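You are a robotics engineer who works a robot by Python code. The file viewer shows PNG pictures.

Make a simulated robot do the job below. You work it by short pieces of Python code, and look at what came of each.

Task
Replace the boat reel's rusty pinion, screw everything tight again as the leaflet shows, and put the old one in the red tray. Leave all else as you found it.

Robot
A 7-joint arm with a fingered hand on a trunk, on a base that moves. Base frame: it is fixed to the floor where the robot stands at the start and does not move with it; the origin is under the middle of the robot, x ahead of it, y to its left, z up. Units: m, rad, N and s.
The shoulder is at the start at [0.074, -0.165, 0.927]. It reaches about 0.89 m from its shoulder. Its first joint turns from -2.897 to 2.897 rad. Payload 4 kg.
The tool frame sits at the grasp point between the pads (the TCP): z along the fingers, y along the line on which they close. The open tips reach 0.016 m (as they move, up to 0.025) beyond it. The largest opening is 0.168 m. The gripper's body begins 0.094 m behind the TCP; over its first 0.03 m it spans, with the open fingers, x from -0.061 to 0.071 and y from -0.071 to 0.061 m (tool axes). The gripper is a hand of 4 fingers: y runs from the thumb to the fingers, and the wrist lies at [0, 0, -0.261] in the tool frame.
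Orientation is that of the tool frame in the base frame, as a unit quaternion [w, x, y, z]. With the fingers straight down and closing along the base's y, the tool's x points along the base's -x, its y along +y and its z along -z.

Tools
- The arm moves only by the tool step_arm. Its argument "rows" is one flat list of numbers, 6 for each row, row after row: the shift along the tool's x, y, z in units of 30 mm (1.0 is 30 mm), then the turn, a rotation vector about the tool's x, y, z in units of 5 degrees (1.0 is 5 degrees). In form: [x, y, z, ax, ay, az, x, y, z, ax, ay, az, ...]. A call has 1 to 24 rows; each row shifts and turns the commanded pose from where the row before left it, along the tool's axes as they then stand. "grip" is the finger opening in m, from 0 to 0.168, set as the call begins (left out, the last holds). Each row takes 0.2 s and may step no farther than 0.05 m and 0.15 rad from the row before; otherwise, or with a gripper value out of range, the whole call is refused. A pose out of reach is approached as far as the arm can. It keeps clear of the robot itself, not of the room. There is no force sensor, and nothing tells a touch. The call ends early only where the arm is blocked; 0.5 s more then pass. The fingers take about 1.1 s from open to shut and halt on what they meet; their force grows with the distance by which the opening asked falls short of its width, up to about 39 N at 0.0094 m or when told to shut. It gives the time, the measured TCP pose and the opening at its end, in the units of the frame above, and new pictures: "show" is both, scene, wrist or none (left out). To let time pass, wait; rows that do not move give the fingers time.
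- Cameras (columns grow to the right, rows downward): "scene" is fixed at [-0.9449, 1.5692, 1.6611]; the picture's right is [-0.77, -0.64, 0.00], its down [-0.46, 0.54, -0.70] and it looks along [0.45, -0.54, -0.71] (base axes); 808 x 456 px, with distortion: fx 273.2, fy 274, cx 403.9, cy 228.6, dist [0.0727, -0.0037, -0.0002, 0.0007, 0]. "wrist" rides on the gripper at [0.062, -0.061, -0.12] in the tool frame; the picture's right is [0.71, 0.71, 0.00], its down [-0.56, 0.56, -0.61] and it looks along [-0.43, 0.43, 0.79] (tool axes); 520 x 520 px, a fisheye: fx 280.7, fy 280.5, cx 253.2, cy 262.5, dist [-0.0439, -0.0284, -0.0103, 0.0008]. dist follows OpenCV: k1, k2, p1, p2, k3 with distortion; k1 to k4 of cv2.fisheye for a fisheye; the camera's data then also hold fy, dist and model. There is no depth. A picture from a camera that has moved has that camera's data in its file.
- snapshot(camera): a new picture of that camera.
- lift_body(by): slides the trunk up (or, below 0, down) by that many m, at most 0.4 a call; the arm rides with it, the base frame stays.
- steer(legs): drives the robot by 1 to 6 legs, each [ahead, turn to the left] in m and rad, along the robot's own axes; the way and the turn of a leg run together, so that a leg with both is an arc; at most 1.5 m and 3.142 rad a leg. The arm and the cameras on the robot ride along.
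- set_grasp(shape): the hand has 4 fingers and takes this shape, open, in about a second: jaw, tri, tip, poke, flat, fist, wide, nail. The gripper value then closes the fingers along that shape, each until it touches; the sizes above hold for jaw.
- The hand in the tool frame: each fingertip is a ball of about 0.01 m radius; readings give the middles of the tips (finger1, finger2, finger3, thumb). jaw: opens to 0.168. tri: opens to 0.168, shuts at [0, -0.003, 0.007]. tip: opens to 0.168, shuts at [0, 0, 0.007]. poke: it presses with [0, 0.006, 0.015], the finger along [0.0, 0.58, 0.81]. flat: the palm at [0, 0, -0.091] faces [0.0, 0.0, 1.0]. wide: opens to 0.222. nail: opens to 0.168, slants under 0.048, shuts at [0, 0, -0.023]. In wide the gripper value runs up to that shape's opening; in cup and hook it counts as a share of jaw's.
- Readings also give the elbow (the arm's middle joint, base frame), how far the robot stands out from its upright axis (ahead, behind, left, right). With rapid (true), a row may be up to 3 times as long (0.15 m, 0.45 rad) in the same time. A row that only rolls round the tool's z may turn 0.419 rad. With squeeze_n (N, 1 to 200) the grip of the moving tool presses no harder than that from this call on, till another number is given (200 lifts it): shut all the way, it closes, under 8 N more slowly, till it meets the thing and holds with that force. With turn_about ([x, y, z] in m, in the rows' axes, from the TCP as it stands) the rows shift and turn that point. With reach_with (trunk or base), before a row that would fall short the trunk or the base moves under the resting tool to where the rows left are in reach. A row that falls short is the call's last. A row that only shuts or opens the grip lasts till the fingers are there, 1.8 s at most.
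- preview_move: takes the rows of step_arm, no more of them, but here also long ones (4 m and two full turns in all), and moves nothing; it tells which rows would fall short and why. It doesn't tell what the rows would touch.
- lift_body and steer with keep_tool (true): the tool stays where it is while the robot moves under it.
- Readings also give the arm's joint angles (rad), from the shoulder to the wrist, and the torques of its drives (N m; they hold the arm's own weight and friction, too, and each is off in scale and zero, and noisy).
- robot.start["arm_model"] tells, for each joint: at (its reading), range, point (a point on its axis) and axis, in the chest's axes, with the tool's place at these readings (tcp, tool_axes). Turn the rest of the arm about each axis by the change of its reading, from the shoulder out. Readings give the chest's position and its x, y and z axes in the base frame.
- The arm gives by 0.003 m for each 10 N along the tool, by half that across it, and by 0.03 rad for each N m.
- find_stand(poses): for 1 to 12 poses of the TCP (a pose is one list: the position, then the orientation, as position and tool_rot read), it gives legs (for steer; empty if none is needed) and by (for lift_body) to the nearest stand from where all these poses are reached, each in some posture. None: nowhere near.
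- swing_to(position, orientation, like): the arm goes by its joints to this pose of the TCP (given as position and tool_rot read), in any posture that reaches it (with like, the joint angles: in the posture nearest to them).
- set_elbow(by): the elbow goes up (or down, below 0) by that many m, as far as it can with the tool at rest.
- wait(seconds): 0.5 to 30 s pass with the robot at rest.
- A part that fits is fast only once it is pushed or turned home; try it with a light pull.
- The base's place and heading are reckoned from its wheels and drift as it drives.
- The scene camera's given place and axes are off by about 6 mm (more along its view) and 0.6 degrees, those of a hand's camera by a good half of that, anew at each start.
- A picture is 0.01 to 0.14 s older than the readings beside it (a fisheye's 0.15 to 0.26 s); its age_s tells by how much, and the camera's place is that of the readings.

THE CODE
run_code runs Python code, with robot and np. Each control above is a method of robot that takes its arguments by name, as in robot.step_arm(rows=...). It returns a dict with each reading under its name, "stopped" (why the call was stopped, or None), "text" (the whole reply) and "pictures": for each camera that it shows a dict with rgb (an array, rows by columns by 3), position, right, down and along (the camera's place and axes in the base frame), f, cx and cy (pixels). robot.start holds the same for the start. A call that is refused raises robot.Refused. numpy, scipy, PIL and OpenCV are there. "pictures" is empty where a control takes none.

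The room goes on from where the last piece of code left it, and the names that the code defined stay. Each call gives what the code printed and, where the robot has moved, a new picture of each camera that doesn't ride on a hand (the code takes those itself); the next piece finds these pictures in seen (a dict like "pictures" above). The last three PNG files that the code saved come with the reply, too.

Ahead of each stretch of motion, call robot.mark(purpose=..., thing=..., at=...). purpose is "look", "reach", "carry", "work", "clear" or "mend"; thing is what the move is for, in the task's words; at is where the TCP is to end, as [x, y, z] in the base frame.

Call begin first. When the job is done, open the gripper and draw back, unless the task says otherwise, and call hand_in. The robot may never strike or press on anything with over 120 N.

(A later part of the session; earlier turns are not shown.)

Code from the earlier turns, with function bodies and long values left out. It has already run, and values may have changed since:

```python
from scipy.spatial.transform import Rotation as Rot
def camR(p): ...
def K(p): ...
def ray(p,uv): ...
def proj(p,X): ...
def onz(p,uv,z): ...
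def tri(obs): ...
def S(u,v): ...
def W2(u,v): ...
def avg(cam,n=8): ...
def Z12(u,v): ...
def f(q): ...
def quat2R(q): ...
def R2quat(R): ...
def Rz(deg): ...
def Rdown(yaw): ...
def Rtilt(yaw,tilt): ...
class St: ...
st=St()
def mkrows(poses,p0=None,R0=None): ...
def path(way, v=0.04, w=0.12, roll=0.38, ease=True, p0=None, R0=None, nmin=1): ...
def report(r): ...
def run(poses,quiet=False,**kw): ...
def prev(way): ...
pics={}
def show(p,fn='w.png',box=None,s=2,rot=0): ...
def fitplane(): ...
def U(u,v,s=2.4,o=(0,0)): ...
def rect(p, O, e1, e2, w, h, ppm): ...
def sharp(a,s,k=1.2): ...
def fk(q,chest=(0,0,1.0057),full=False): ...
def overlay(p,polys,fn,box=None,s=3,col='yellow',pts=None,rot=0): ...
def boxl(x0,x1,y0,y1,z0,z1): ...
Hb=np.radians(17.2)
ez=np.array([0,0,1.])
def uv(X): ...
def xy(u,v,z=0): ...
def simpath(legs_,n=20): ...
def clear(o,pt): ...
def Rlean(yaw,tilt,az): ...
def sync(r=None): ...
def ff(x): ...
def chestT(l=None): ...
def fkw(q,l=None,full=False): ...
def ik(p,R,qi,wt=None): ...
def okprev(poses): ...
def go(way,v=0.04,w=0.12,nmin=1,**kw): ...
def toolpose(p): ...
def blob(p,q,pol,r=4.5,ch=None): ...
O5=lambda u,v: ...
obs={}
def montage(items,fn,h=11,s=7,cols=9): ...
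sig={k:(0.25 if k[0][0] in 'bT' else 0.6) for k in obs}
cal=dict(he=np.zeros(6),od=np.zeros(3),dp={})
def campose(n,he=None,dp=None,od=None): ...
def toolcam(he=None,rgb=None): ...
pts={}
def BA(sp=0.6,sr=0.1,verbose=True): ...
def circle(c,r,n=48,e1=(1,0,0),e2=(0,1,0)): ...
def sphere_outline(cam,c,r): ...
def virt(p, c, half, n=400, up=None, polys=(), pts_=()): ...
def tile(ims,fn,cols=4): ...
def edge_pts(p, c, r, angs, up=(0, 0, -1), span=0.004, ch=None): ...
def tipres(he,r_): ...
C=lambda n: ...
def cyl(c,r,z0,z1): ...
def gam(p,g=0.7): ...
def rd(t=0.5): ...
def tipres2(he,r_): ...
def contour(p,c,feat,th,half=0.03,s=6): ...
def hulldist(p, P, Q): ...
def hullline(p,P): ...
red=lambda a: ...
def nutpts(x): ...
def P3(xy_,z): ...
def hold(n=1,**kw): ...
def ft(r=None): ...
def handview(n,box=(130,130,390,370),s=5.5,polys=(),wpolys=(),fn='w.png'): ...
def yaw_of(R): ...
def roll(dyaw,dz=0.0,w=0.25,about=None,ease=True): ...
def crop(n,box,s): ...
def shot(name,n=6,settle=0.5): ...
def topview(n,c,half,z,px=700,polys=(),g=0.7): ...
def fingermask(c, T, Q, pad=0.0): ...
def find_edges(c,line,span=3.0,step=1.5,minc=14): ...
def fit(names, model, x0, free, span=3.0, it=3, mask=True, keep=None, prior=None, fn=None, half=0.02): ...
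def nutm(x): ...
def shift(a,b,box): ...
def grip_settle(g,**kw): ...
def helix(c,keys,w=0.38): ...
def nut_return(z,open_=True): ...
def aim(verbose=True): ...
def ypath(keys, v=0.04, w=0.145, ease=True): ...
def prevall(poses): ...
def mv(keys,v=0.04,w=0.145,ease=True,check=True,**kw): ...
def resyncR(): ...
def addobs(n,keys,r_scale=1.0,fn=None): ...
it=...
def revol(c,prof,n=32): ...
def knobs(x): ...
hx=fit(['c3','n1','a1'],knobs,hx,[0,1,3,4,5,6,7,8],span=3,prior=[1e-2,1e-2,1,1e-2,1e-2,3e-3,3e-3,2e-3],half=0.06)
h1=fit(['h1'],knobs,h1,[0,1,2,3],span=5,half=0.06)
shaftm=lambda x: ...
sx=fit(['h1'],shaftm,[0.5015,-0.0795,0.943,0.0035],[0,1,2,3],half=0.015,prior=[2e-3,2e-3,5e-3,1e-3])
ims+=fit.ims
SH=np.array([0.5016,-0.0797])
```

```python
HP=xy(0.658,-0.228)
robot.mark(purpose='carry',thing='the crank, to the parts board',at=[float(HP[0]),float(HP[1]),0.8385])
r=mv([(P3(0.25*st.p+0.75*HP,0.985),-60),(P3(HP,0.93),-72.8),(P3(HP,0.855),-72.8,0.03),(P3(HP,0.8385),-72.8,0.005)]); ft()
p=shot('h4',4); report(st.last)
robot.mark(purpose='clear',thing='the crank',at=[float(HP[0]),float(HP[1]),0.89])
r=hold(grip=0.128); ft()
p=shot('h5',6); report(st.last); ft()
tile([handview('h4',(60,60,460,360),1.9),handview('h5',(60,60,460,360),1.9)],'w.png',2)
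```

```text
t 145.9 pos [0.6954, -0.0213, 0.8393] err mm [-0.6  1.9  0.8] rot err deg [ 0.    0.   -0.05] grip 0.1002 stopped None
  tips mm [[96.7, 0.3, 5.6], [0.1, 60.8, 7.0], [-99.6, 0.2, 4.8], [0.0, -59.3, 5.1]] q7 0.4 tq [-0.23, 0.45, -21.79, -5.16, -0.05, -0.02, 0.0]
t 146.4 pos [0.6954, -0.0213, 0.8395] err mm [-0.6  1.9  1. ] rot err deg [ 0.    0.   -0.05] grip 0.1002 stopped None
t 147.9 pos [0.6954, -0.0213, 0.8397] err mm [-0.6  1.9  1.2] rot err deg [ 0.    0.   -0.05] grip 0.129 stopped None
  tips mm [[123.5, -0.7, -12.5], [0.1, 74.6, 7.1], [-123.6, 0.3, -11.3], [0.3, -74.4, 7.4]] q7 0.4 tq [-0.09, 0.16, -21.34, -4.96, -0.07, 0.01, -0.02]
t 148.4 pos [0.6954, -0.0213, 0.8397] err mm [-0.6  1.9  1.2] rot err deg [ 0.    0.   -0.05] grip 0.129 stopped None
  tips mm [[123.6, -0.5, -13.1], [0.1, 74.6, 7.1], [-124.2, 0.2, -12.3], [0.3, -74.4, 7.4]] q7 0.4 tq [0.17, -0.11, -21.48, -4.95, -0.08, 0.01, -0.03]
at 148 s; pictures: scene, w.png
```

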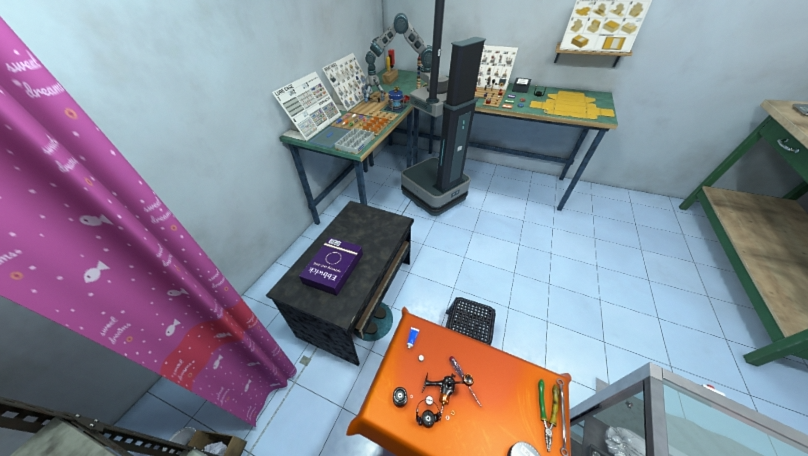

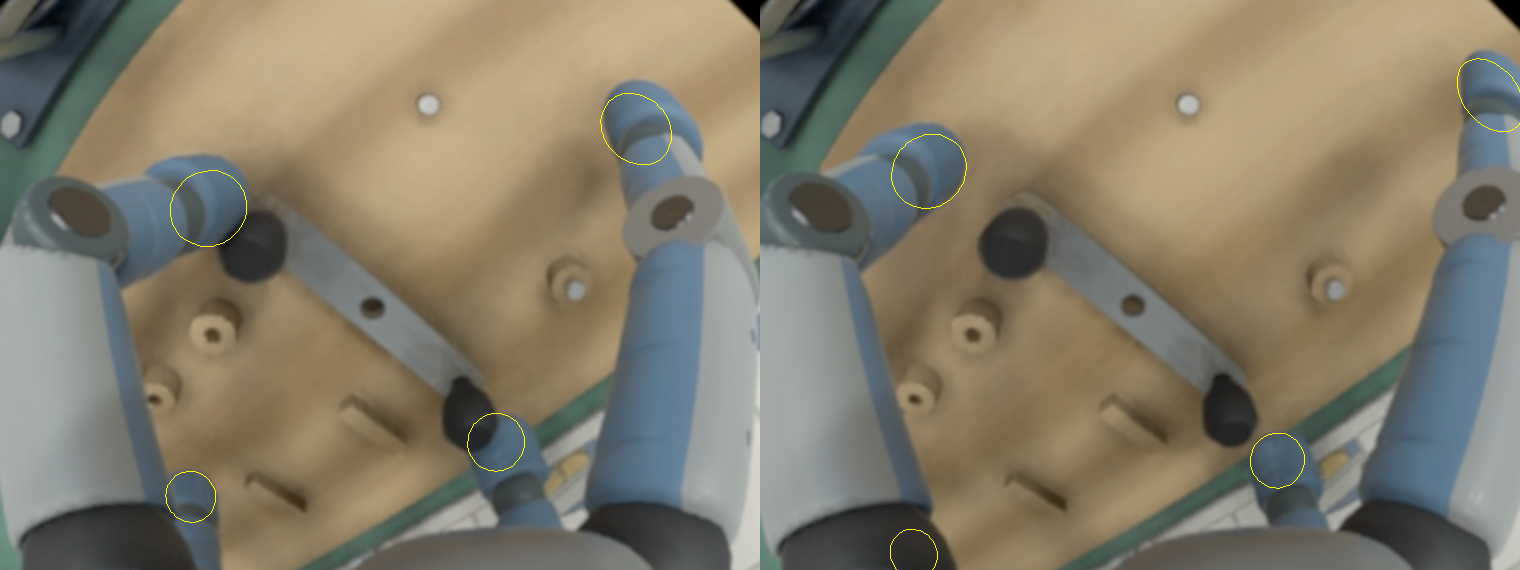

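```python
robot.mark(purpose='reach',thing='the drag star',at=[float(SH[0]),float(SH[1]),0.935])
r=mv([(P3(HP,0.89),-72.8,0.025),(P3(HP*0.8+0.2*P3(SH,0),0.965),-95),(P3(SH,0.98),-160)]); ft()
p=shot('s1',6); report(st.last)
tile([handview('s1',(60,60,460,360),1.9),topview('s1',SH,0.05,0.928,700),topview('h1',SH,0.05,0.928,700),topview('h3',SH,0.05,0.928,700)],'w.png',2)
```

```text
t 151.7 pos [0.5011, -0.0812, 0.9807] err mm [-0.5 -1.5  0.7] rot err deg [-0.05 -0.36 -0.19] grip 0.1289 stopped None
  tips mm [[123.6, -0.5, -13.1], [0.1, 74.6, 7.1], [-124.2, 0.2, -12.3], [0.3, -74.4, 7.4]] q7 2.272 tq [-0.32, 0.66, -7.97, -6.23, -0.14, -0.06, -0.06]
t 152.2 pos [0.5012, -0.0811, 0.9808] err mm [-0.4 -1.4  0.8] rot err deg [-0.05 -0.36 -0.08] grip 0.1289 stopped None
at 152 s; pictures: scene, w.png
```

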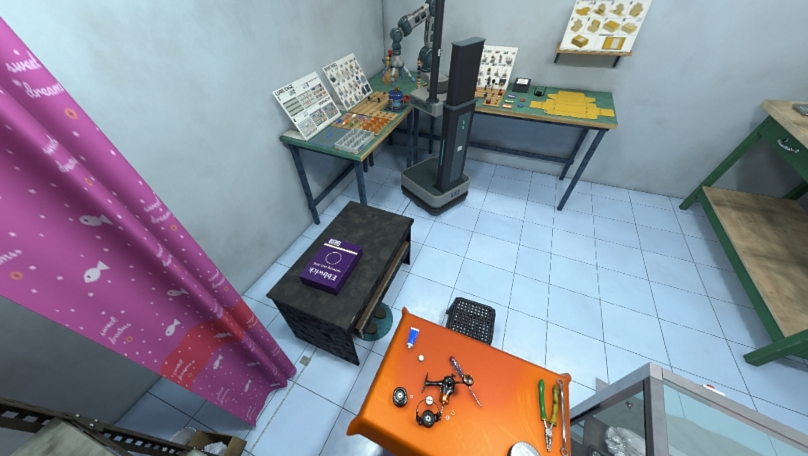

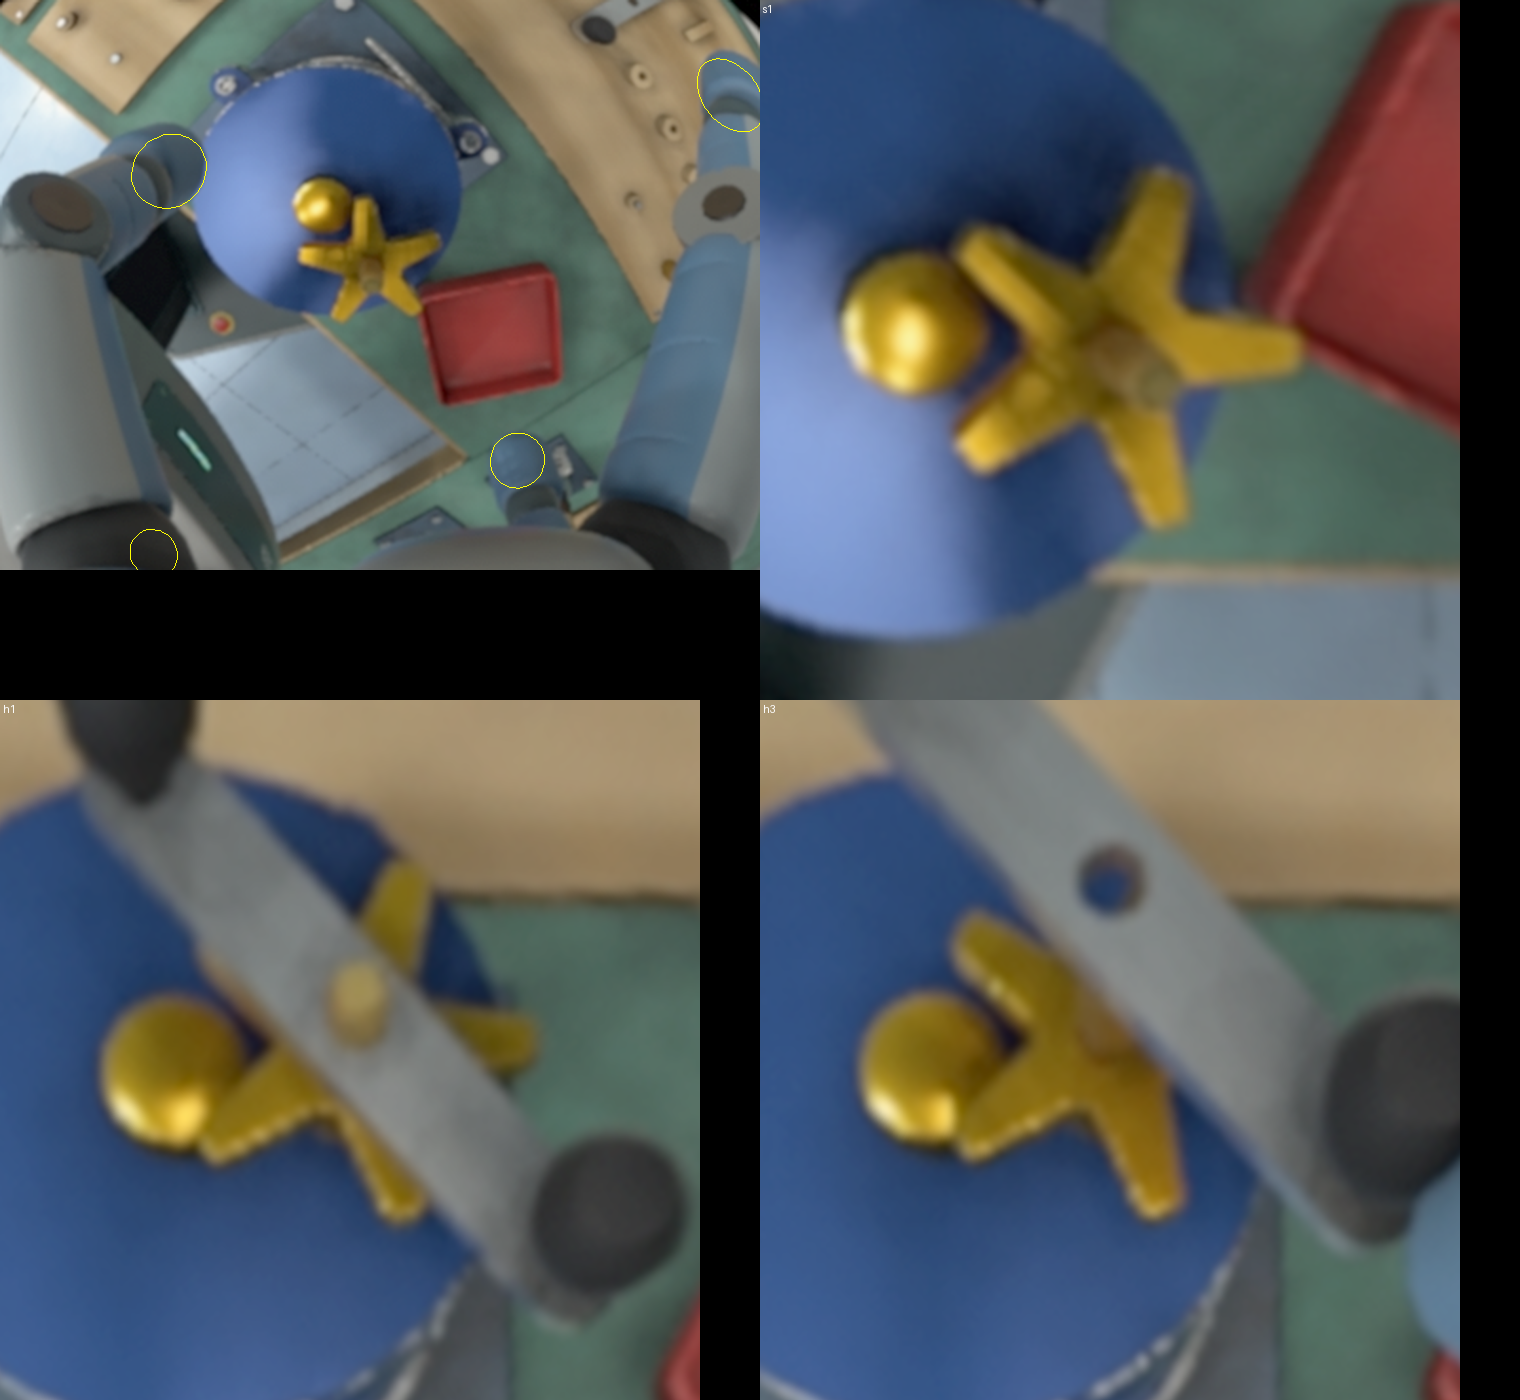

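```python
it=addobs('s1',['boltBR','T2','T3'])+addobs('h2',['boltFR','boltFL','T1','T2','T3'])+addobs('h3',['boltFR','boltFL','T1','T2','T3'])+addobs('h5',['T3','T2'])
BA(verbose=False); print({n:np.round(cal['dp'][n][:3],1) for n in('s1','h2','h3','h5')})
# star: cx,cy,ztop,azimuth,R,thick,wtip,wroot
def starm(x):
    out=[]
    for k in range(5):
        a=x[3]+k*2*np.pi/5; d=np.array([np.cos(a),np.sin(a),0]); e=np.array([-d[1],d[0],0]); c=np.array(x[:3])
        out.append(np.array([c+d*r_+e*s*w_-ez*t for r_,w_ in((x[4],x[6]),(0.008,x[7])) for s in(1,-1) for t in(0,x[5])]))
    return out
def starkeep(n,j,c,q,x):
    ok=np.ones(len(q),bool)
    X=onz(c,q,x[2]-x[5]/2).reshape(-1,3); return np.linalg.norm(X[:,:2]-x[:2],axis=1)>0.0145
stx=np.array([SH[0],SH[1],0.931,Hb-np.pi/2,0.026,0.006,0.003,0.006])
stx=fit(['s1','h1','h3'],starm,stx,range(8),keep=starkeep,prior=[2e-3,2e-3,4e-3,.2,3e-3,3e-3,2e-3,2e-3],half=0.04); print(stx,np.degrees(stx[3]),fit.rms); ims=fit.ims
capm=lambda x:[revol((x[0],x[1],0),[(x[4],x[2]),(x[4],x[3]-0.001),(x[4]-0.001,x[3])])]
RC=xy(0.455,-0.197)
cpx=fit(['s1','h1','h3'],capm,[RC[0],RC[1],0.914,0.923,0.0095],range(5),prior=[3e-3,3e-3,4e-3,4e-3,2e-3],span=4); print(cpx,uv(cpx[:3]),fit.rms); ims+=fit.ims
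covm=lambda x:[revol((x[0],x[1],0),[(x[4],x[2]),(x[4],x[3]-0.0015),(x[4]-0.0015,x[3])],64)]
cvx=fit(['s1','h1','h3','c3'],covm,[RC[0],RC[1],0.879,0.913,0.053],range(5),prior=[3e-3,3e-3,4e-3,4e-3,2e-3],span=4,half=0.07); print(cvx,uv(cvx[:3]),fit.rms); ims+=fit.ims[:3]
tile(ims,'w.png',3)
```

```text
cost 60.0 356 he [-3.53  1.29 -1.35 -0.42 -0.04  0.2 ] sd [0.44 0.42 0.49 0.09 0.09 0.08] od [-0.91 -0.53  0.06]
{'s1': array([-0.6, -0.2, -0.5]), 'h2': array([0.1, 0.3, 0.3]), 'h3': array([-0. , -0.4, -0.3]), 'h5': array([-0.1, -0.6,  0.3])}
[ 0.5018 -0.0796  0.9303 -1.2723  0.0259 -0.      0.0028  0.0062] -72.89753543311117 0.3484040001611959
[ 0.4947 -0.0545  0.92    0.921   0.0106] [ 0.4565 -0.1983  0.92  ] 0.2538183802290348
[ 0.4942 -0.0545  0.8417  0.9106  0.0521] [ 0.456  -0.1982  0.8417] 0.5504489763476812
at 152 s; pictures: w.png
```

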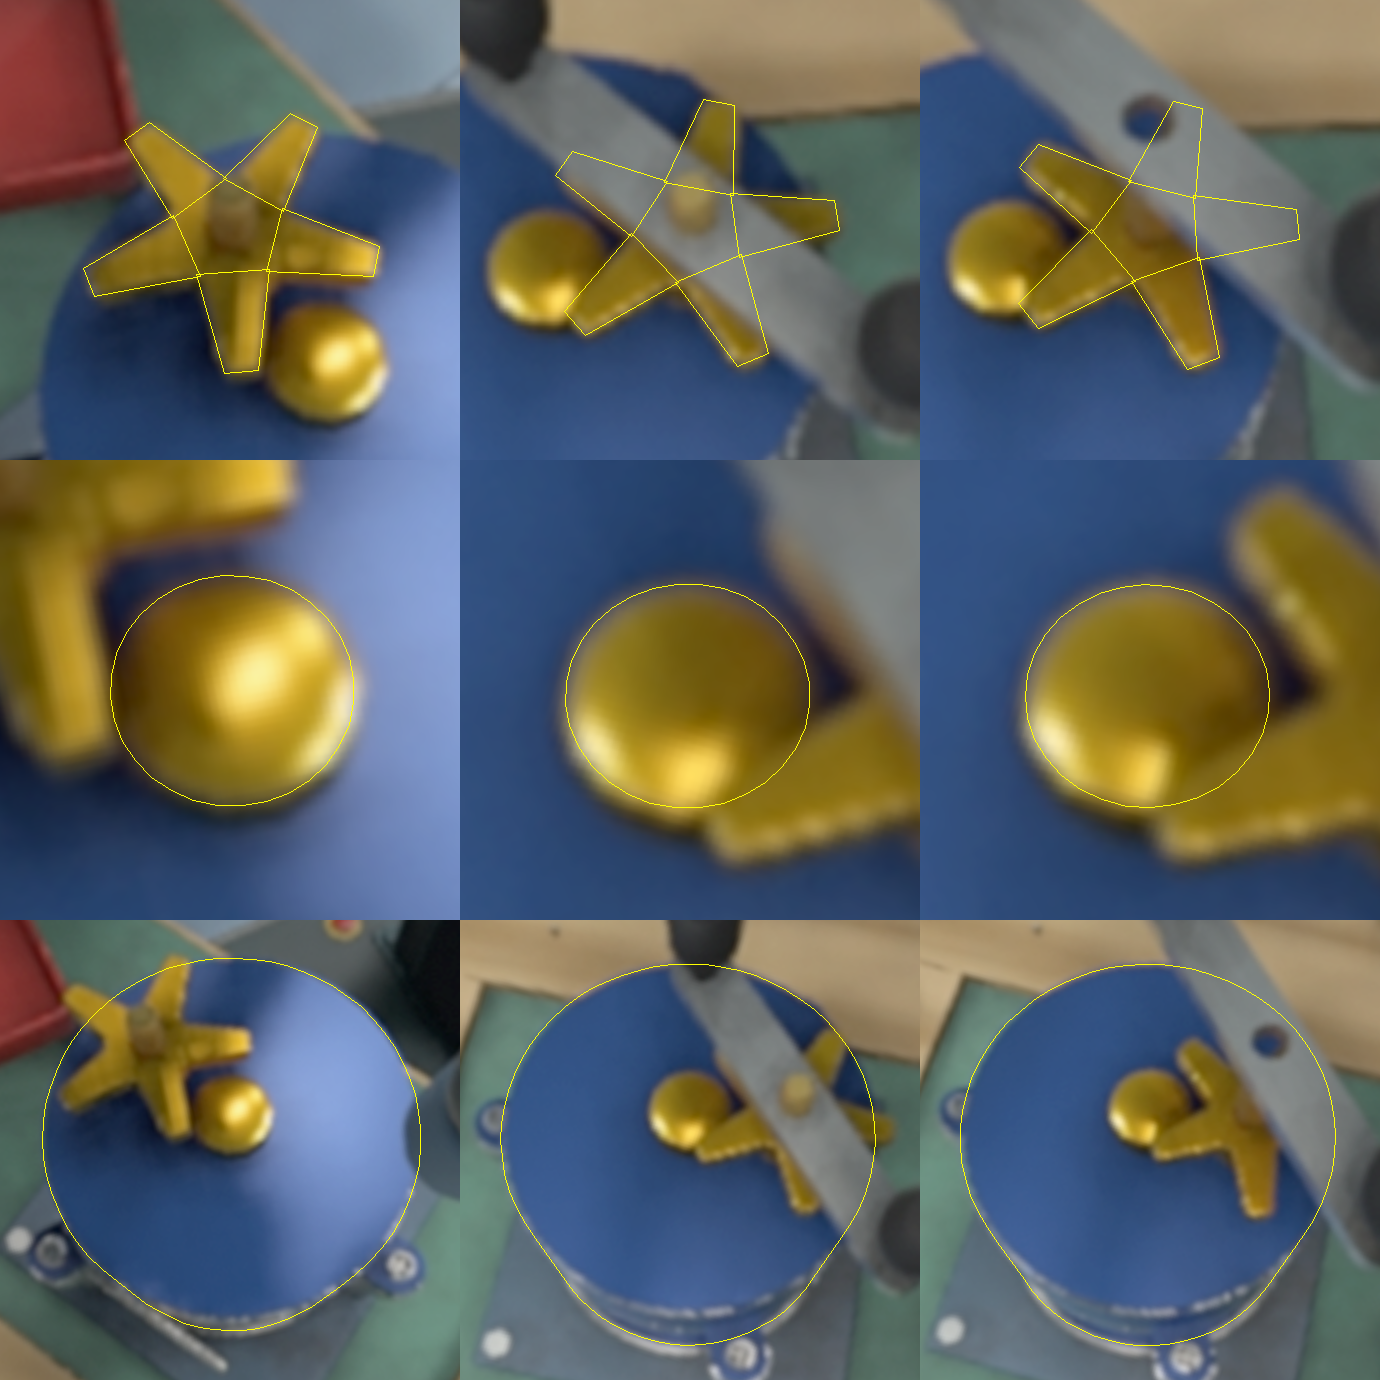

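```python
SH=np.array([0.5017,-0.0797]); RC=np.array([0.4944,-0.0545]); resyncR()
r=mv([(P3(SH,0.955),-162.9,0.008),(P3(SH,0.9395),-162.9,0.005)],grip=0.075); ft()
p=shot('s2',4); report(st.last); ft()
robot.mark(purpose='work',thing='unscrew the drag star',at=[float(SH[0]),float(SH[1]),0.9395])
r=hold(grip=0.0,squeeze_n=12); ft()
p=shot('s3',4); report(st.last); ft()
tile([handview('s2',(130,130,390,370),2.9),handview('s3',(130,130,390,370),2.9)],'w.png',2)
```

```text
t 154.1 pos [0.5019, -0.0794, 0.9401] err mm [0.2 0.3 0.6] rot err deg [-0.23 -0.03 -0.19] grip 0.0745 stopped None
  tips mm [[123.6, -0.5, -13.1], [-0.5, 47.0, 6.8], [-124.2, 0.2, -12.3], [-0.3, -46.9, 6.7]] q7 2.327 tq [-0.27, 0.04, -9.26, -5.09, -0.03, -0.09, 0.02]
t 154.6 pos [0.5019, -0.0794, 0.9403] err mm [0.2 0.3 0.8] rot err deg [-0.11 -0.02 -0.19] grip 0.0745 stopped None
  tips mm [[123.6, -0.5, -13.1], [-0.5, 47.0, 6.8], [-124.2, 0.2, -12.3], [-0.3, -46.9, 6.7]] q7 2.327 tq [0.43, 0.16, -9.21, -5.26, -0.08, -0.02, -0.02]
t 157.2 pos [0.5019, -0.0825, 0.9392] err mm [ 0.2 -2.8 -0.3] rot err deg [-0.34 -0.05 -0.55] grip 0.0407 stopped None
  tips mm [[102.1, -0.2, 1.7], [-0.4, 30.3, 6.0], [-105.3, 0.3, 1.0], [0.7, -23.1, 4.2]] q7 2.325 tq [-2.67, -1.83, -10.0, -6.9, -1.42, -0.79, -0.02]
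t 157.7 pos [0.5019, -0.0826, 0.9393] err mm [ 0.2 -2.9 -0.2] rot err deg [-0.34 -0.05 -0.55] grip 0.04 stopped None
  tips mm [[97.8, -0.1, 4.5], [-0.2, 29.8, 6.2], [-98.1, 0.5, 5.3], [0.7, -23.1, 4.2]] q7 2.325 tq [-2.86, -2.16, -9.79, -6.82, -1.6, -0.92, -0.04]
at 158 s; pictures: scene, w.png
```

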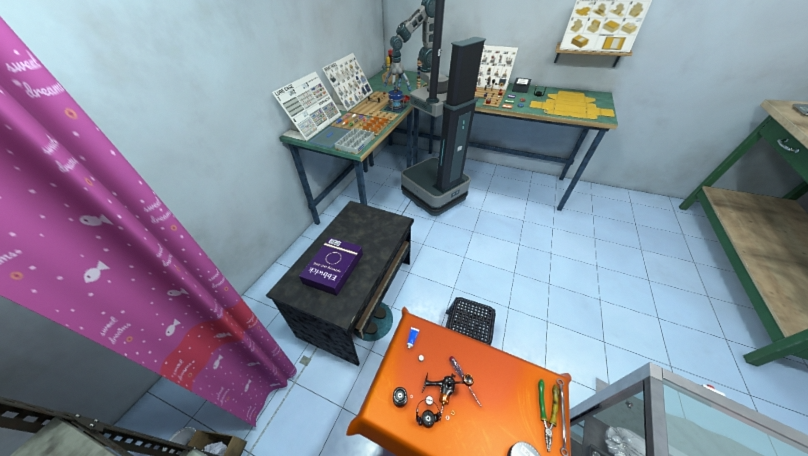

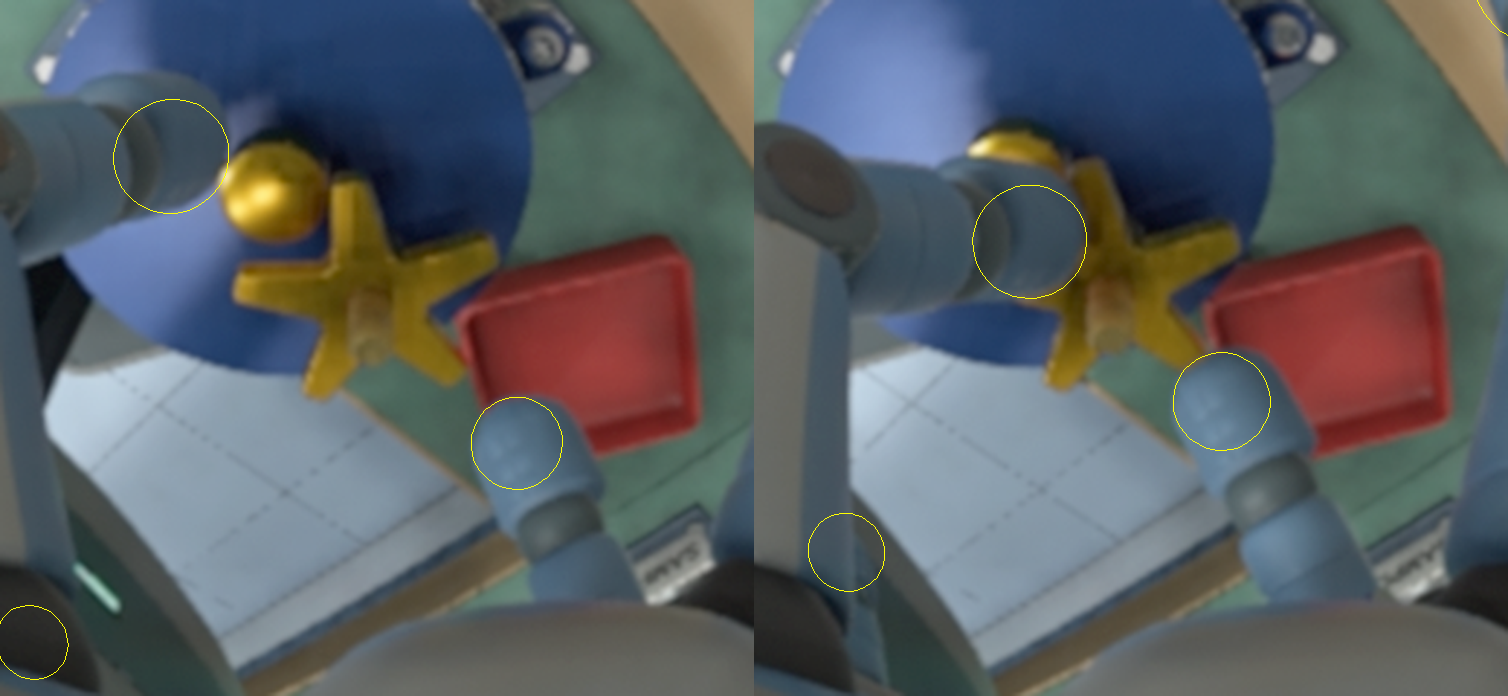

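```python
aim()
r=run([(P3(SH,0.9395)+st.R[:,1]*0.0055,st.R)]); ft()
r=run(roll(72,w=0.145,about=SH)); st.yaw+=72; ft()
p=shot('s4',4); report(st.last); ft()
tile([handview('s4',(130,130,390,370),2.9),topview('s4',SH,0.05,0.9305,700,starm(stx))],'w.png',2)
```

```text
aim-tracked mm [-0.3  0.4  0.3]
t 158.4 pos [0.5027, -0.0862, 0.9412] err mm [-0.6 -1.2  1.7] rot err deg [ 0.03 -0.23 -0.19] grip 0.0388 stopped None
  tips mm [[97.8, -0.6, 4.7], [-0.5, 26.6, 6.0], [-96.8, 0.6, 4.9], [0.4, -24.8, 4.4]] q7 2.309 tq [-0.03, 0.05, -8.51, -5.57, -0.6, -0.08, -0.09]
t 161.0 pos [0.5055, -0.0744, 0.9425] err mm [-1.7  5.4  3. ] rot err deg [ 0.48 -0.17  0.01] grip 0.0279 stopped None
  tips mm [[98.0, 0.0, 5.2], [-0.1, 12.6, 1.6], [-98.6, 0.4, 5.1], [-0.3, -20.0, 4.3]] q7 1.058 tq [5.12, 2.76, -5.64, -1.32, 2.39, 1.16, -0.08]
t 161.5 pos [0.5055, -0.0744, 0.9425] err mm [-1.7  5.4  3. ] rot err deg [ 0.48 -0.17  0.01] grip 0.0277 stopped None
  tips mm [[98.0, 0.0, 5.2], [-0.1, 12.6, 1.6], [-97.1, -0.5, 4.5], [-0.6, -20.0, 3.8]] q7 1.058 tq [4.83, 3.45, -5.1, -1.71, 2.41, 1.24, -0.06]
at 161 s; pictures: scene, w.png
```

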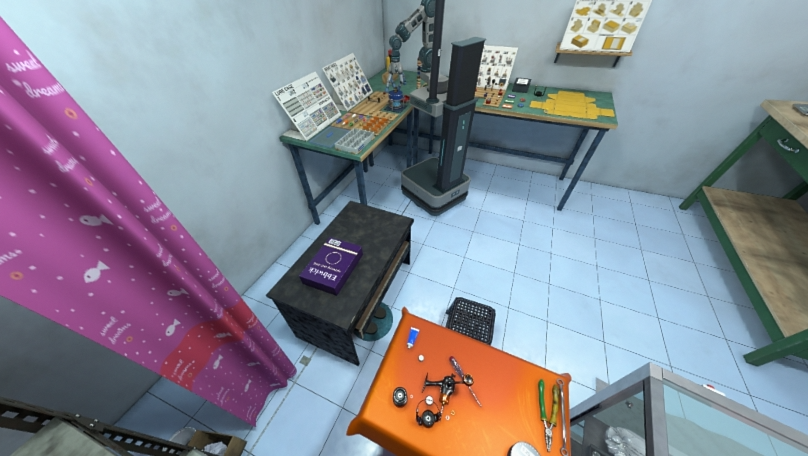

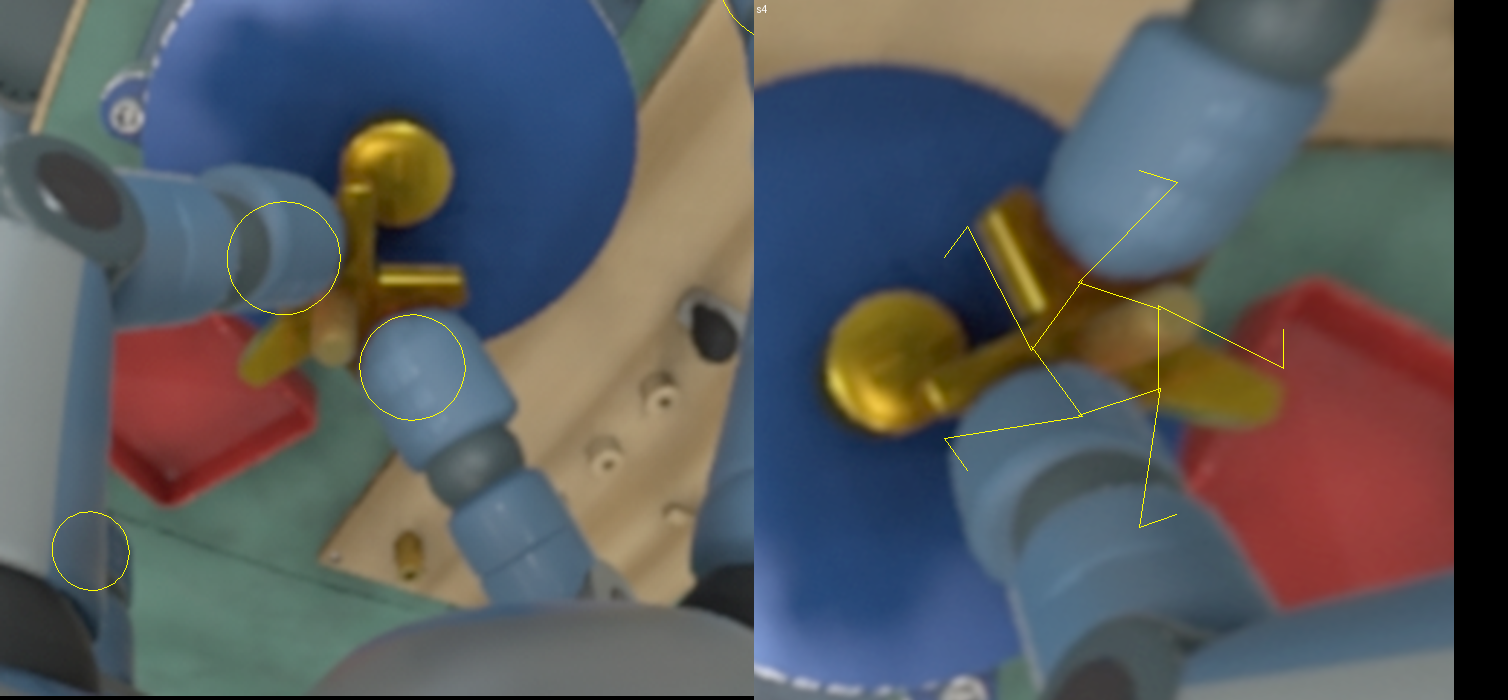

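```python
robot.mark(purpose='mend',thing='the drag star: reseat the pinch in two notches',at=[0.502,-0.0727,0.9385])
r=hold(grip=0.052,quiet=True); aim()
st.yaw=-90.9
def starpose(yaw,z,off=0.007): return P3(SH,z)+Rdown(yaw)[:,0]*off
r=mv([(starpose(-92.1,0.9385),-92.1,0.005)]); ft()
r=hold(grip=0.0,squeeze_n=10); ft()
p=shot('s5',4); report(st.last); ft()
tile([handview('s5',(130,130,390,370),2.9),topview('s5',SH,0.05,0.9305,700)],'w.png',2)
```

```text
aim-tracked mm [-0.8  0.9  0.6]
t 163.6 pos [0.5036, -0.0727, 0.9382] err mm [ 1.6  0.  -0.3] rot err deg [-0.25 -0.4  -0.17] grip 0.0533 stopped None
  tips mm [[123.9, 0.3, -12.9], [-0.7, 35.3, 7.3], [-124.3, 0.2, -12.7], [0.3, -35.4, 5.8]] q7 1.098 tq [-0.22, -0.01, -8.82, -5.05, -0.09, -0.08, 0.03]
t 165.3 pos [0.5041, -0.0737, 0.9379] err mm [ 2.1 -1.  -0.6] rot err deg [-0.09 -0.4  -0.17] grip 0.0192 stopped None
  tips mm [[123.9, 0.3, -12.9], [-0.5, 19.5, 7.7], [-124.3, 0.2, -12.7], [-0.4, -22.1, 7.9]] q7 1.096 tq [0.29, -0.07, -8.43, -4.59, -0.17, 0.39, 0.02]
t 165.8 pos [0.5026, -0.0724, 0.9384] err mm [ 0.6  0.3 -0.1] rot err deg [-0.25 -0.4  -0.17] grip 0.0184 stopped None
  tips mm [[115.6, 0.2, -6.6], [0.6, 19.2, 6.0], [-115.4, 0.4, -6.6], [-0.4, -19.1, 7.5]] q7 1.098 tq [0.86, 0.42, -8.87, -4.95, 0.17, 0.23, 0.03]
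at 166 s; pictures: scene, w.png
```

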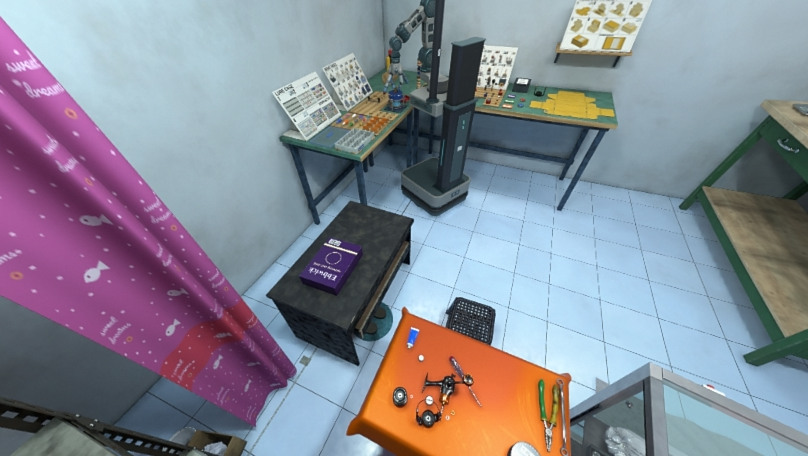

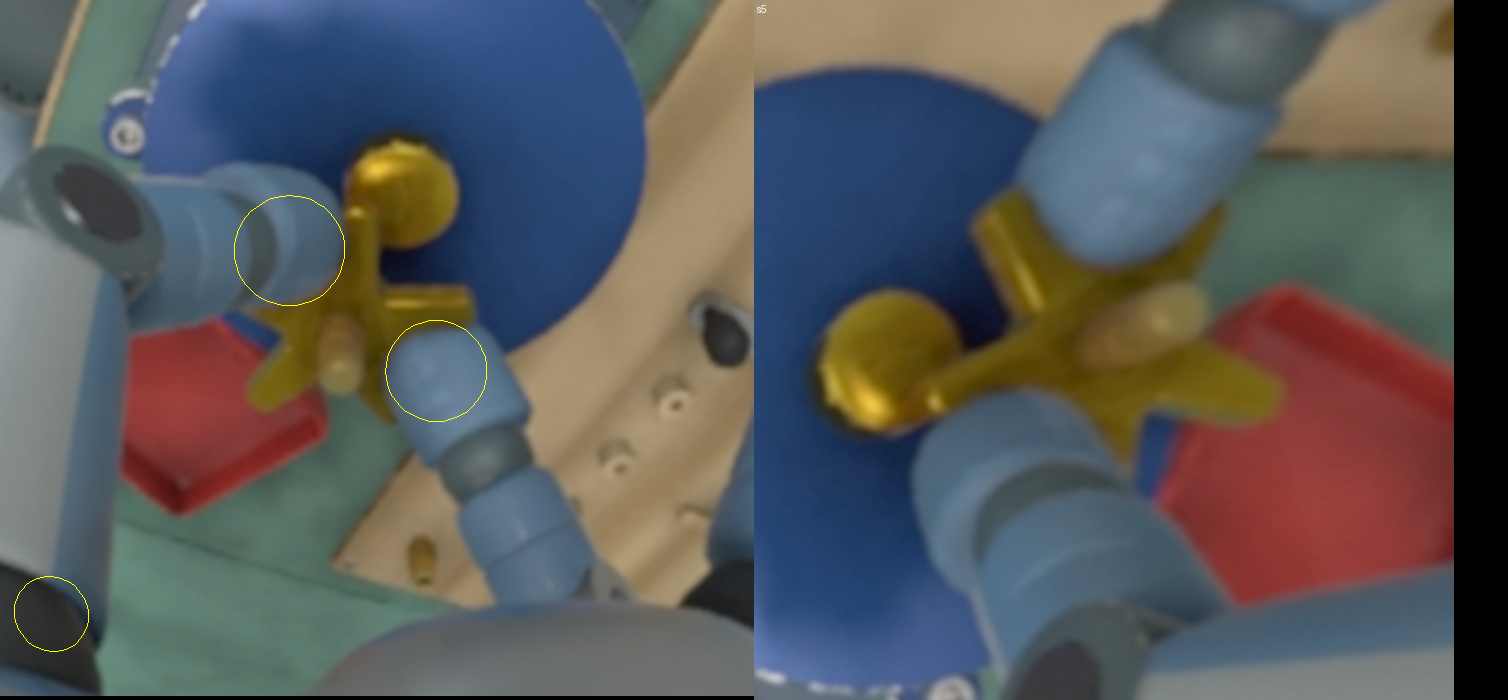

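```python
def spin(dyaw,about_tool,w=0.3,dz=0.0,**kw):
    # roll about a point that rides with the tool; dyaw is anticlockwise from above
    n=max(1,int(np.ceil(abs(np.radians(dyaw))/w+0.9))); wts=np.ones(n)
    if n>2: wts[0]=0.55; wts[-1]=0.55
    wts/=wts.sum(); a=np.array(about_tool,float)
    for i in range(0,n,24):
        ww=wts[i:i+24]; rows=[]
        for x in ww: rows+=[0,0,-dz*x/0.03,0,0,-dyaw*x/5]
        r=robot.step_arm(rows=[float(x) for x in rows],turn_about=[float(x) for x in a],**kw); st.last=r
        c=st.p+st.R@a+st.R@np.array([0,0,-dz*ww.sum()]); st.R=st.R@Rz(-dyaw*ww.sum()); st.p=c-st.R@a; st.yaw+=dyaw*ww.sum()
        if r['stopped'] or 'short by' in r['text']: print(r['text']); break
    return r
robot.mark(purpose='work',thing='unscrew the drag star',at=[float(SH[0]),float(SH[1]),0.9395])
try: r=spin(216,[-0.007,0,0],dz=0.001)
except robot.Refused as e: print(e); r=spin(216,[-0.007,0,0],w=0.145,dz=0.001)
report(r); ft(); aim()
p=shot('s6',4); report(st.last); ft()
tile([handview('s6',(130,130,390,370),2.9),topview('s6',SH,0.05,0.9305,700)],'w.png',2)
```

```text
row 2 steps farther than a row can; nothing moved
clock: 168.1
position: [0.5004, -0.0785, 0.9382]
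tool_rot: [0.008, 0.193, 0.981, 0.001]
grip_width: 0.018
shape: tip
fingertips: [[0.0978, -0.0002, 0.0052], [-0.0003, 0.0194, 0.0074], [-0.0965, 0.0004, 0.0041], [-0.0002, -0.0176, 0.0061]]
joint angles: [0.248, -1.524, -0.113, 2.445, 0.024, 0.803, -0.113]
joint torques: [-4.14, -4.69, -6.98, -3.72, -3.36, 0.76, -0.44]
elbow: [0.3863, -0.2825, 1.3709]
out of reach, approached as far as the arm can: row 10 (row 10: the arm would meet the robot's body; short by 0.001 m and 0.14 rad)
joints allow a turn about the tool's z of: [3.142, -2.793]
trunk travel left (down, up): [-0.59, 0.0]
robot x, y, heading: [0.1706, -0.2026, -0.192]
stands out: [0.406, 0.262, 0.267, 0.267]
chest position: [0.1733, -0.2061, 1.1064]
chest axes: [[0.9819, -0.1895, -0.0007], [0.1895, 0.9819, 0.0001], [0.0006, -0.0002, 1.0]]
t 168.1 pos [0.5004, -0.0785, 0.9382] err mm [-2.9  8.  -1.2] rot err deg [   0.97   -0.59 -125.05] grip 0.018 stopped None
  tips mm [[97.8, -0.2, 5.2], [-0.3, 19.4, 7.4], [-96.5, 0.4, 4.1], [-0.2, -17.6, 6.1]] q7 -0.113 tq [-4.14, -4.69, -6.98, -3.72, -3.36, 0.76, -0.44]
  aim-tracked mm [-7.3 10.1 -1.2]
t 168.6 pos [0.5005, -0.0788, 0.9382] err mm [ 4.6 -2.4  0. ] rot err deg [   1.08   -0.68 -124.58] grip 0.0184 stopped None
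  tips mm [[97.8, -0.2, 5.2], [-0.3, 19.4, 7.4], [-96.5, 0.4, 4.1], [-0.1, -17.1, 5.0]] q7 -0.122 tq [-3.62, -4.21, -8.14, -4.16, -3.06, 0.74, -0.45]
at 169 s; pictures: scene, w.png
```

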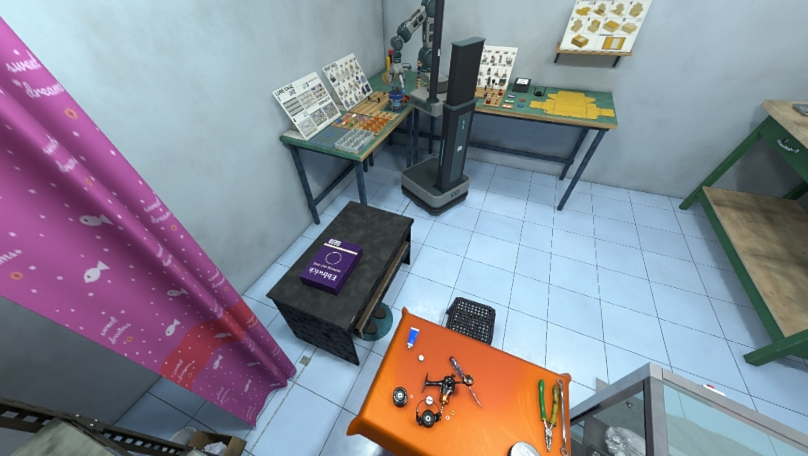

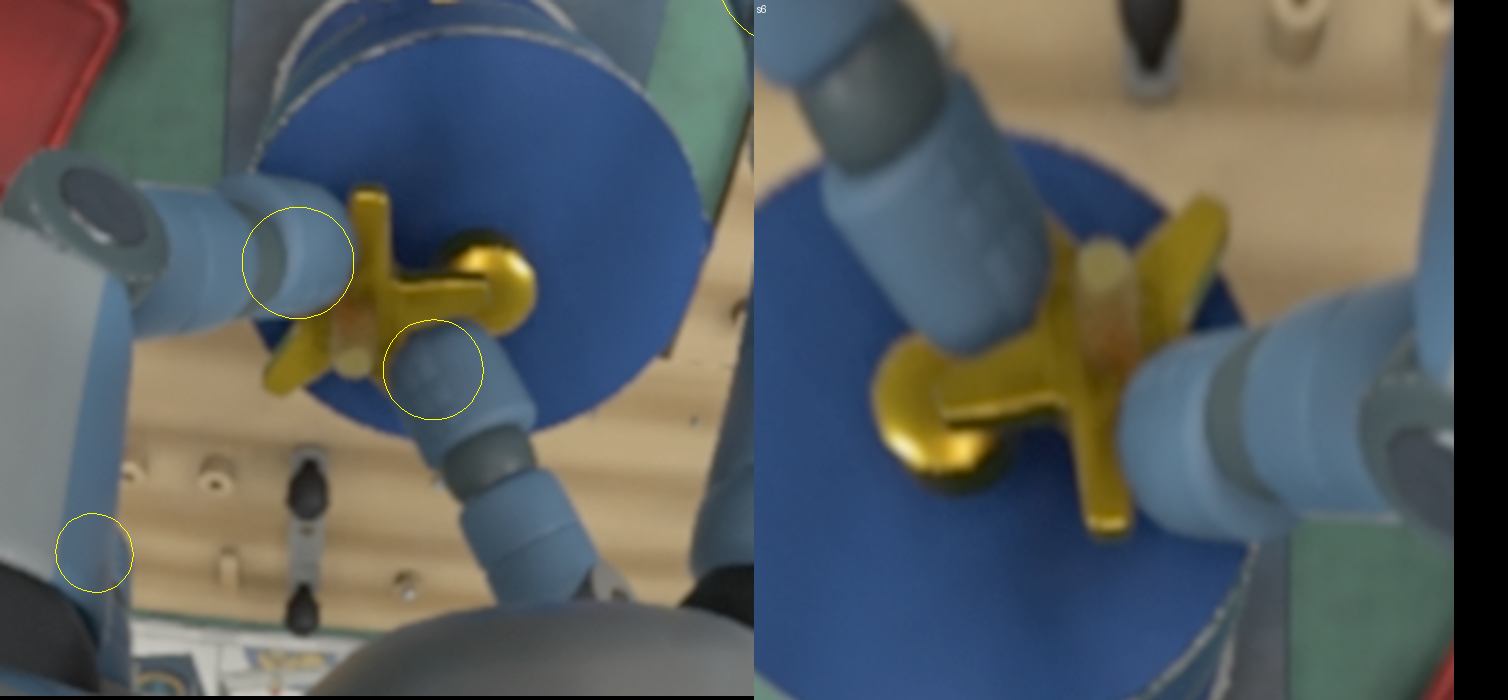

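```python
def fullsync():
    st.R=quat2R(st.last['tool_rot']); st.p=np.array(st.last['position']); y=yaw_of(st.R); q=st.last['joint angles']
    yq=np.degrees(-0.189-(q[0]+q[1]+q[6])-1.748)   # from the joints, to pick the winding
    st.yaw=y+360*np.round((yq+ (-0)-y)/360) if False else y+360*np.round((np.degrees(-(q[0]+q[1]+q[6]))-101.5-y)/360); aim(False)
robot.mark(purpose='mend',thing='the drag star: regrip higher, arm in a roomier posture',at=[0.502,-0.08,0.965])
r=hold(grip=0.05,quiet=True); rd(); fullsync(); print(st.yaw,st.p,st.last['joint angles'])
p=shot('s7',4,settle=0)
def starfit(n,az0,z0):
    best=None; out=[]
    x=stx.copy(); x[2]=z0; x[3]=np.radians(az0); x[:2]=SH
    x=fit([n],starm,x,[0,1,2,3],keep=starkeep,prior=[5e-4,5e-4,4e-3,.3],half=0.04,span=5); return x
x=starfit('s7',123.9+70,0.931); print(x[:3],np.degrees(x[3])%72,fit.rms); fit.ims[0].save('w.png'); star_az=np.degrees(x[3])
```

```text
-20.62021574928483 [ 0.4953 -0.0776  0.9382] [0.25, -1.52, -0.11, 2.445, 0.007, 0.806, -0.134]
[ 0.5017 -0.0803  0.9309] 49.946484091475185 0.23892770808208752
at 170 s; pictures: scene, w.png
```

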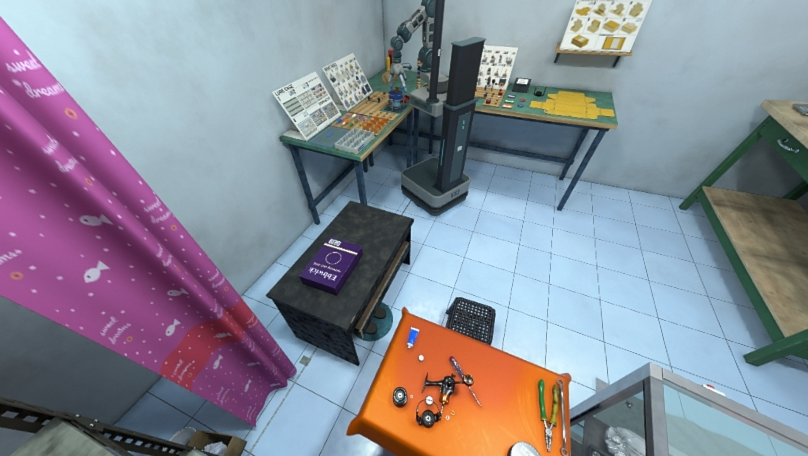

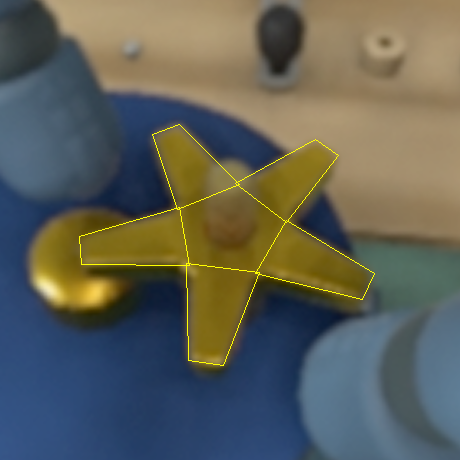

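```python
def swing(p,yaw,q1=0.9,R=None):
    R=Rdown(yaw) if R is None else R
    qi=np.array([q1,-1.1-q1,0.2,1.9,0,1.0,np.radians(-101.5-yaw)+1.1]); q,e=ik(np.array(p),R,qi); qs=np.array(st.last['joint angles'])
    dev=[fkw(qs+(q-qs)*t)[0] for t in np.linspace(0,1,7)]; print('swing q',np.round(q,2),round(e,3),'path',np.round(dev[3],3))
    r=robot.swing_to(position=[float(x) for x in p],orientation=[float(x) for x in R2quat(R)],like=[float(x) for x in q]); st.last=r; st.p,st.R,st.yaw=np.array(p,float),R,yaw; return r
r=mv([(P3(st.p,0.972),st.yaw,0.015)],quiet=True)
r=swing(starpose(-166.1,0.968),-166.1,0.95); report(r); print(r['joint angles'])
robot.mark(purpose='work',thing='unscrew the drag star',at=[float(SH[0]),float(SH[1]),0.9405])
r=mv([(starpose(-166.1,0.9405),-166.1,0.01)]); ft()
t=robot.preview_move(rows=mkrows([(starpose(y,0.9405),Rdown(y)) for y in np.linspace(-166.1,121.9,21)[1:]]))['text']; print(t)
```

```text
swing q [ 0.95 -2.09  0.24  1.9  -0.    1.01  2.28] 0.0 path [ 0.506 -0.082  0.975]
t 174.7 pos [0.5086, -0.0775, 0.9684] err mm [0.1 0.5 0.4] rot err deg [-0.24  0.09 -0.01] grip 0.0502 stopped None
[0.223, -1.445, -0.18, 2.382, 0.005, 0.941, 2.354]
t 175.8 pos [0.5086, -0.0773, 0.9402] err mm [ 0.1  0.7 -0.3] rot err deg [-0.24  0.09 -0.01] grip 0.0502 stopped None
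  tips mm [[123.9, 0.1, -12.2], [-0.4, 35.1, 6.9], [-124.4, 0.1, -11.6], [0.2, -34.8, 6.9]] q7 2.354 tq [0.22, -0.12, -9.0, -5.31, -0.01, -0.11, 0.02]
would fall short: row 11, 12 (row 11: the arm would meet the robot's body; short by 0.001 m and 0.087 rad; another posture of the arm reaches the last pose; with reach_with the robot looks for a place from which the rows are in reach)
fingertips at the last pose, as now bent (base frame): [[0.571, -0.191, 0.953], [0.476, -0.104, 0.934], [0.44, 0.02, 0.953], [0.535, -0.067, 0.934]]
at 176 s; pictures: scene
```

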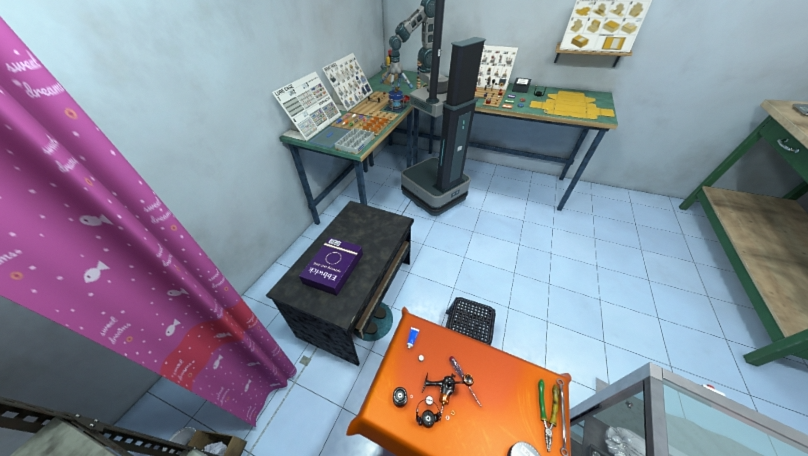

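```python
r=robot.set_elbow(by=-0.025); st.last=r; report(r); print(r['joint angles'],r['elbow'])
t=robot.preview_move(rows=mkrows([(starpose(y,0.9405),Rdown(y)) for y in np.linspace(-166.1,121.9,21)[1:]]))['text']; print(t)
```

```text
t 177.2 pos [0.5084, -0.0771, 0.9406] err mm [-0.1  0.9  0.1] rot err deg [-0.35  0.07  0.11] grip 0.0502 stopped None
[0.942, -2.089, 0.283, 1.941, 0.007, 0.922, 2.278] [0.3647, -0.2798, 1.3455]
would fall short: row 11, 12 (row 11: the arm would meet the robot's body; short by 0.001 m and 0.087 rad; another posture of the arm reaches the last pose; with reach_with the robot looks for a place from which the rows are in reach)
fingertips at the last pose, as now bent (base frame): [[0.571, -0.191, 0.953], [0.476, -0.104, 0.934], [0.44, 0.02, 0.953], [0.535, -0.067, 0.934]]
at 177 s; pictures: scene
```

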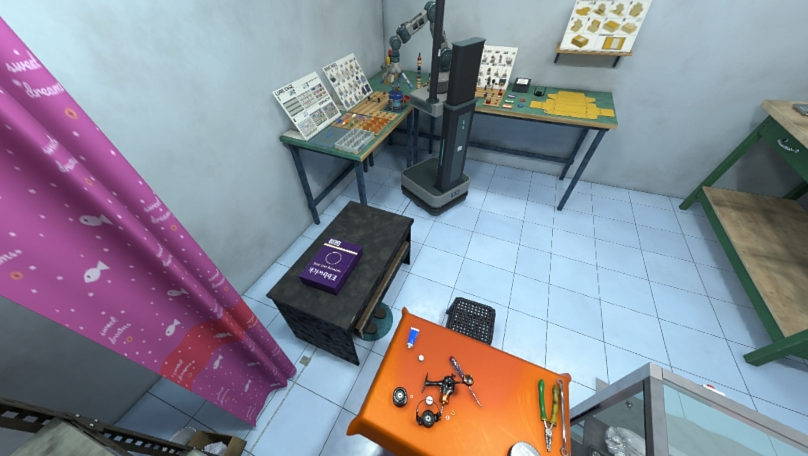

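```python
r=robot.lift_body(by=-0.013,keep_tool=True); st.last=r; report(r); print(r['joint angles'],r['chest position'])
resyncR(); aim()
t=robot.preview_move(rows=mkrows([(starpose(y,0.9405),Rdown(y)) for y in np.linspace(-166.1,121.9,21)[1:]]))['text']; print(t)
```

```text
t 178.2 pos [0.5084, -0.0779, 0.9422] err mm [-0.1  0.1  1.7] rot err deg [-0.23 -0.03 -0.01] grip 0.0502 stopped None
[0.939, -2.086, 0.251, 1.929, 0.005, 0.962, 2.279] [0.1731, -0.2058, 1.0912]
  aim-tracked mm [0.1 0.9 0.5]
every row is in reach
fingertips at the last pose, as now bent (base frame): [[0.571, -0.191, 0.952], [0.476, -0.104, 0.933], [0.44, 0.02, 0.952], [0.535, -0.067, 0.933]]
at 178 s; pictures: scene
```

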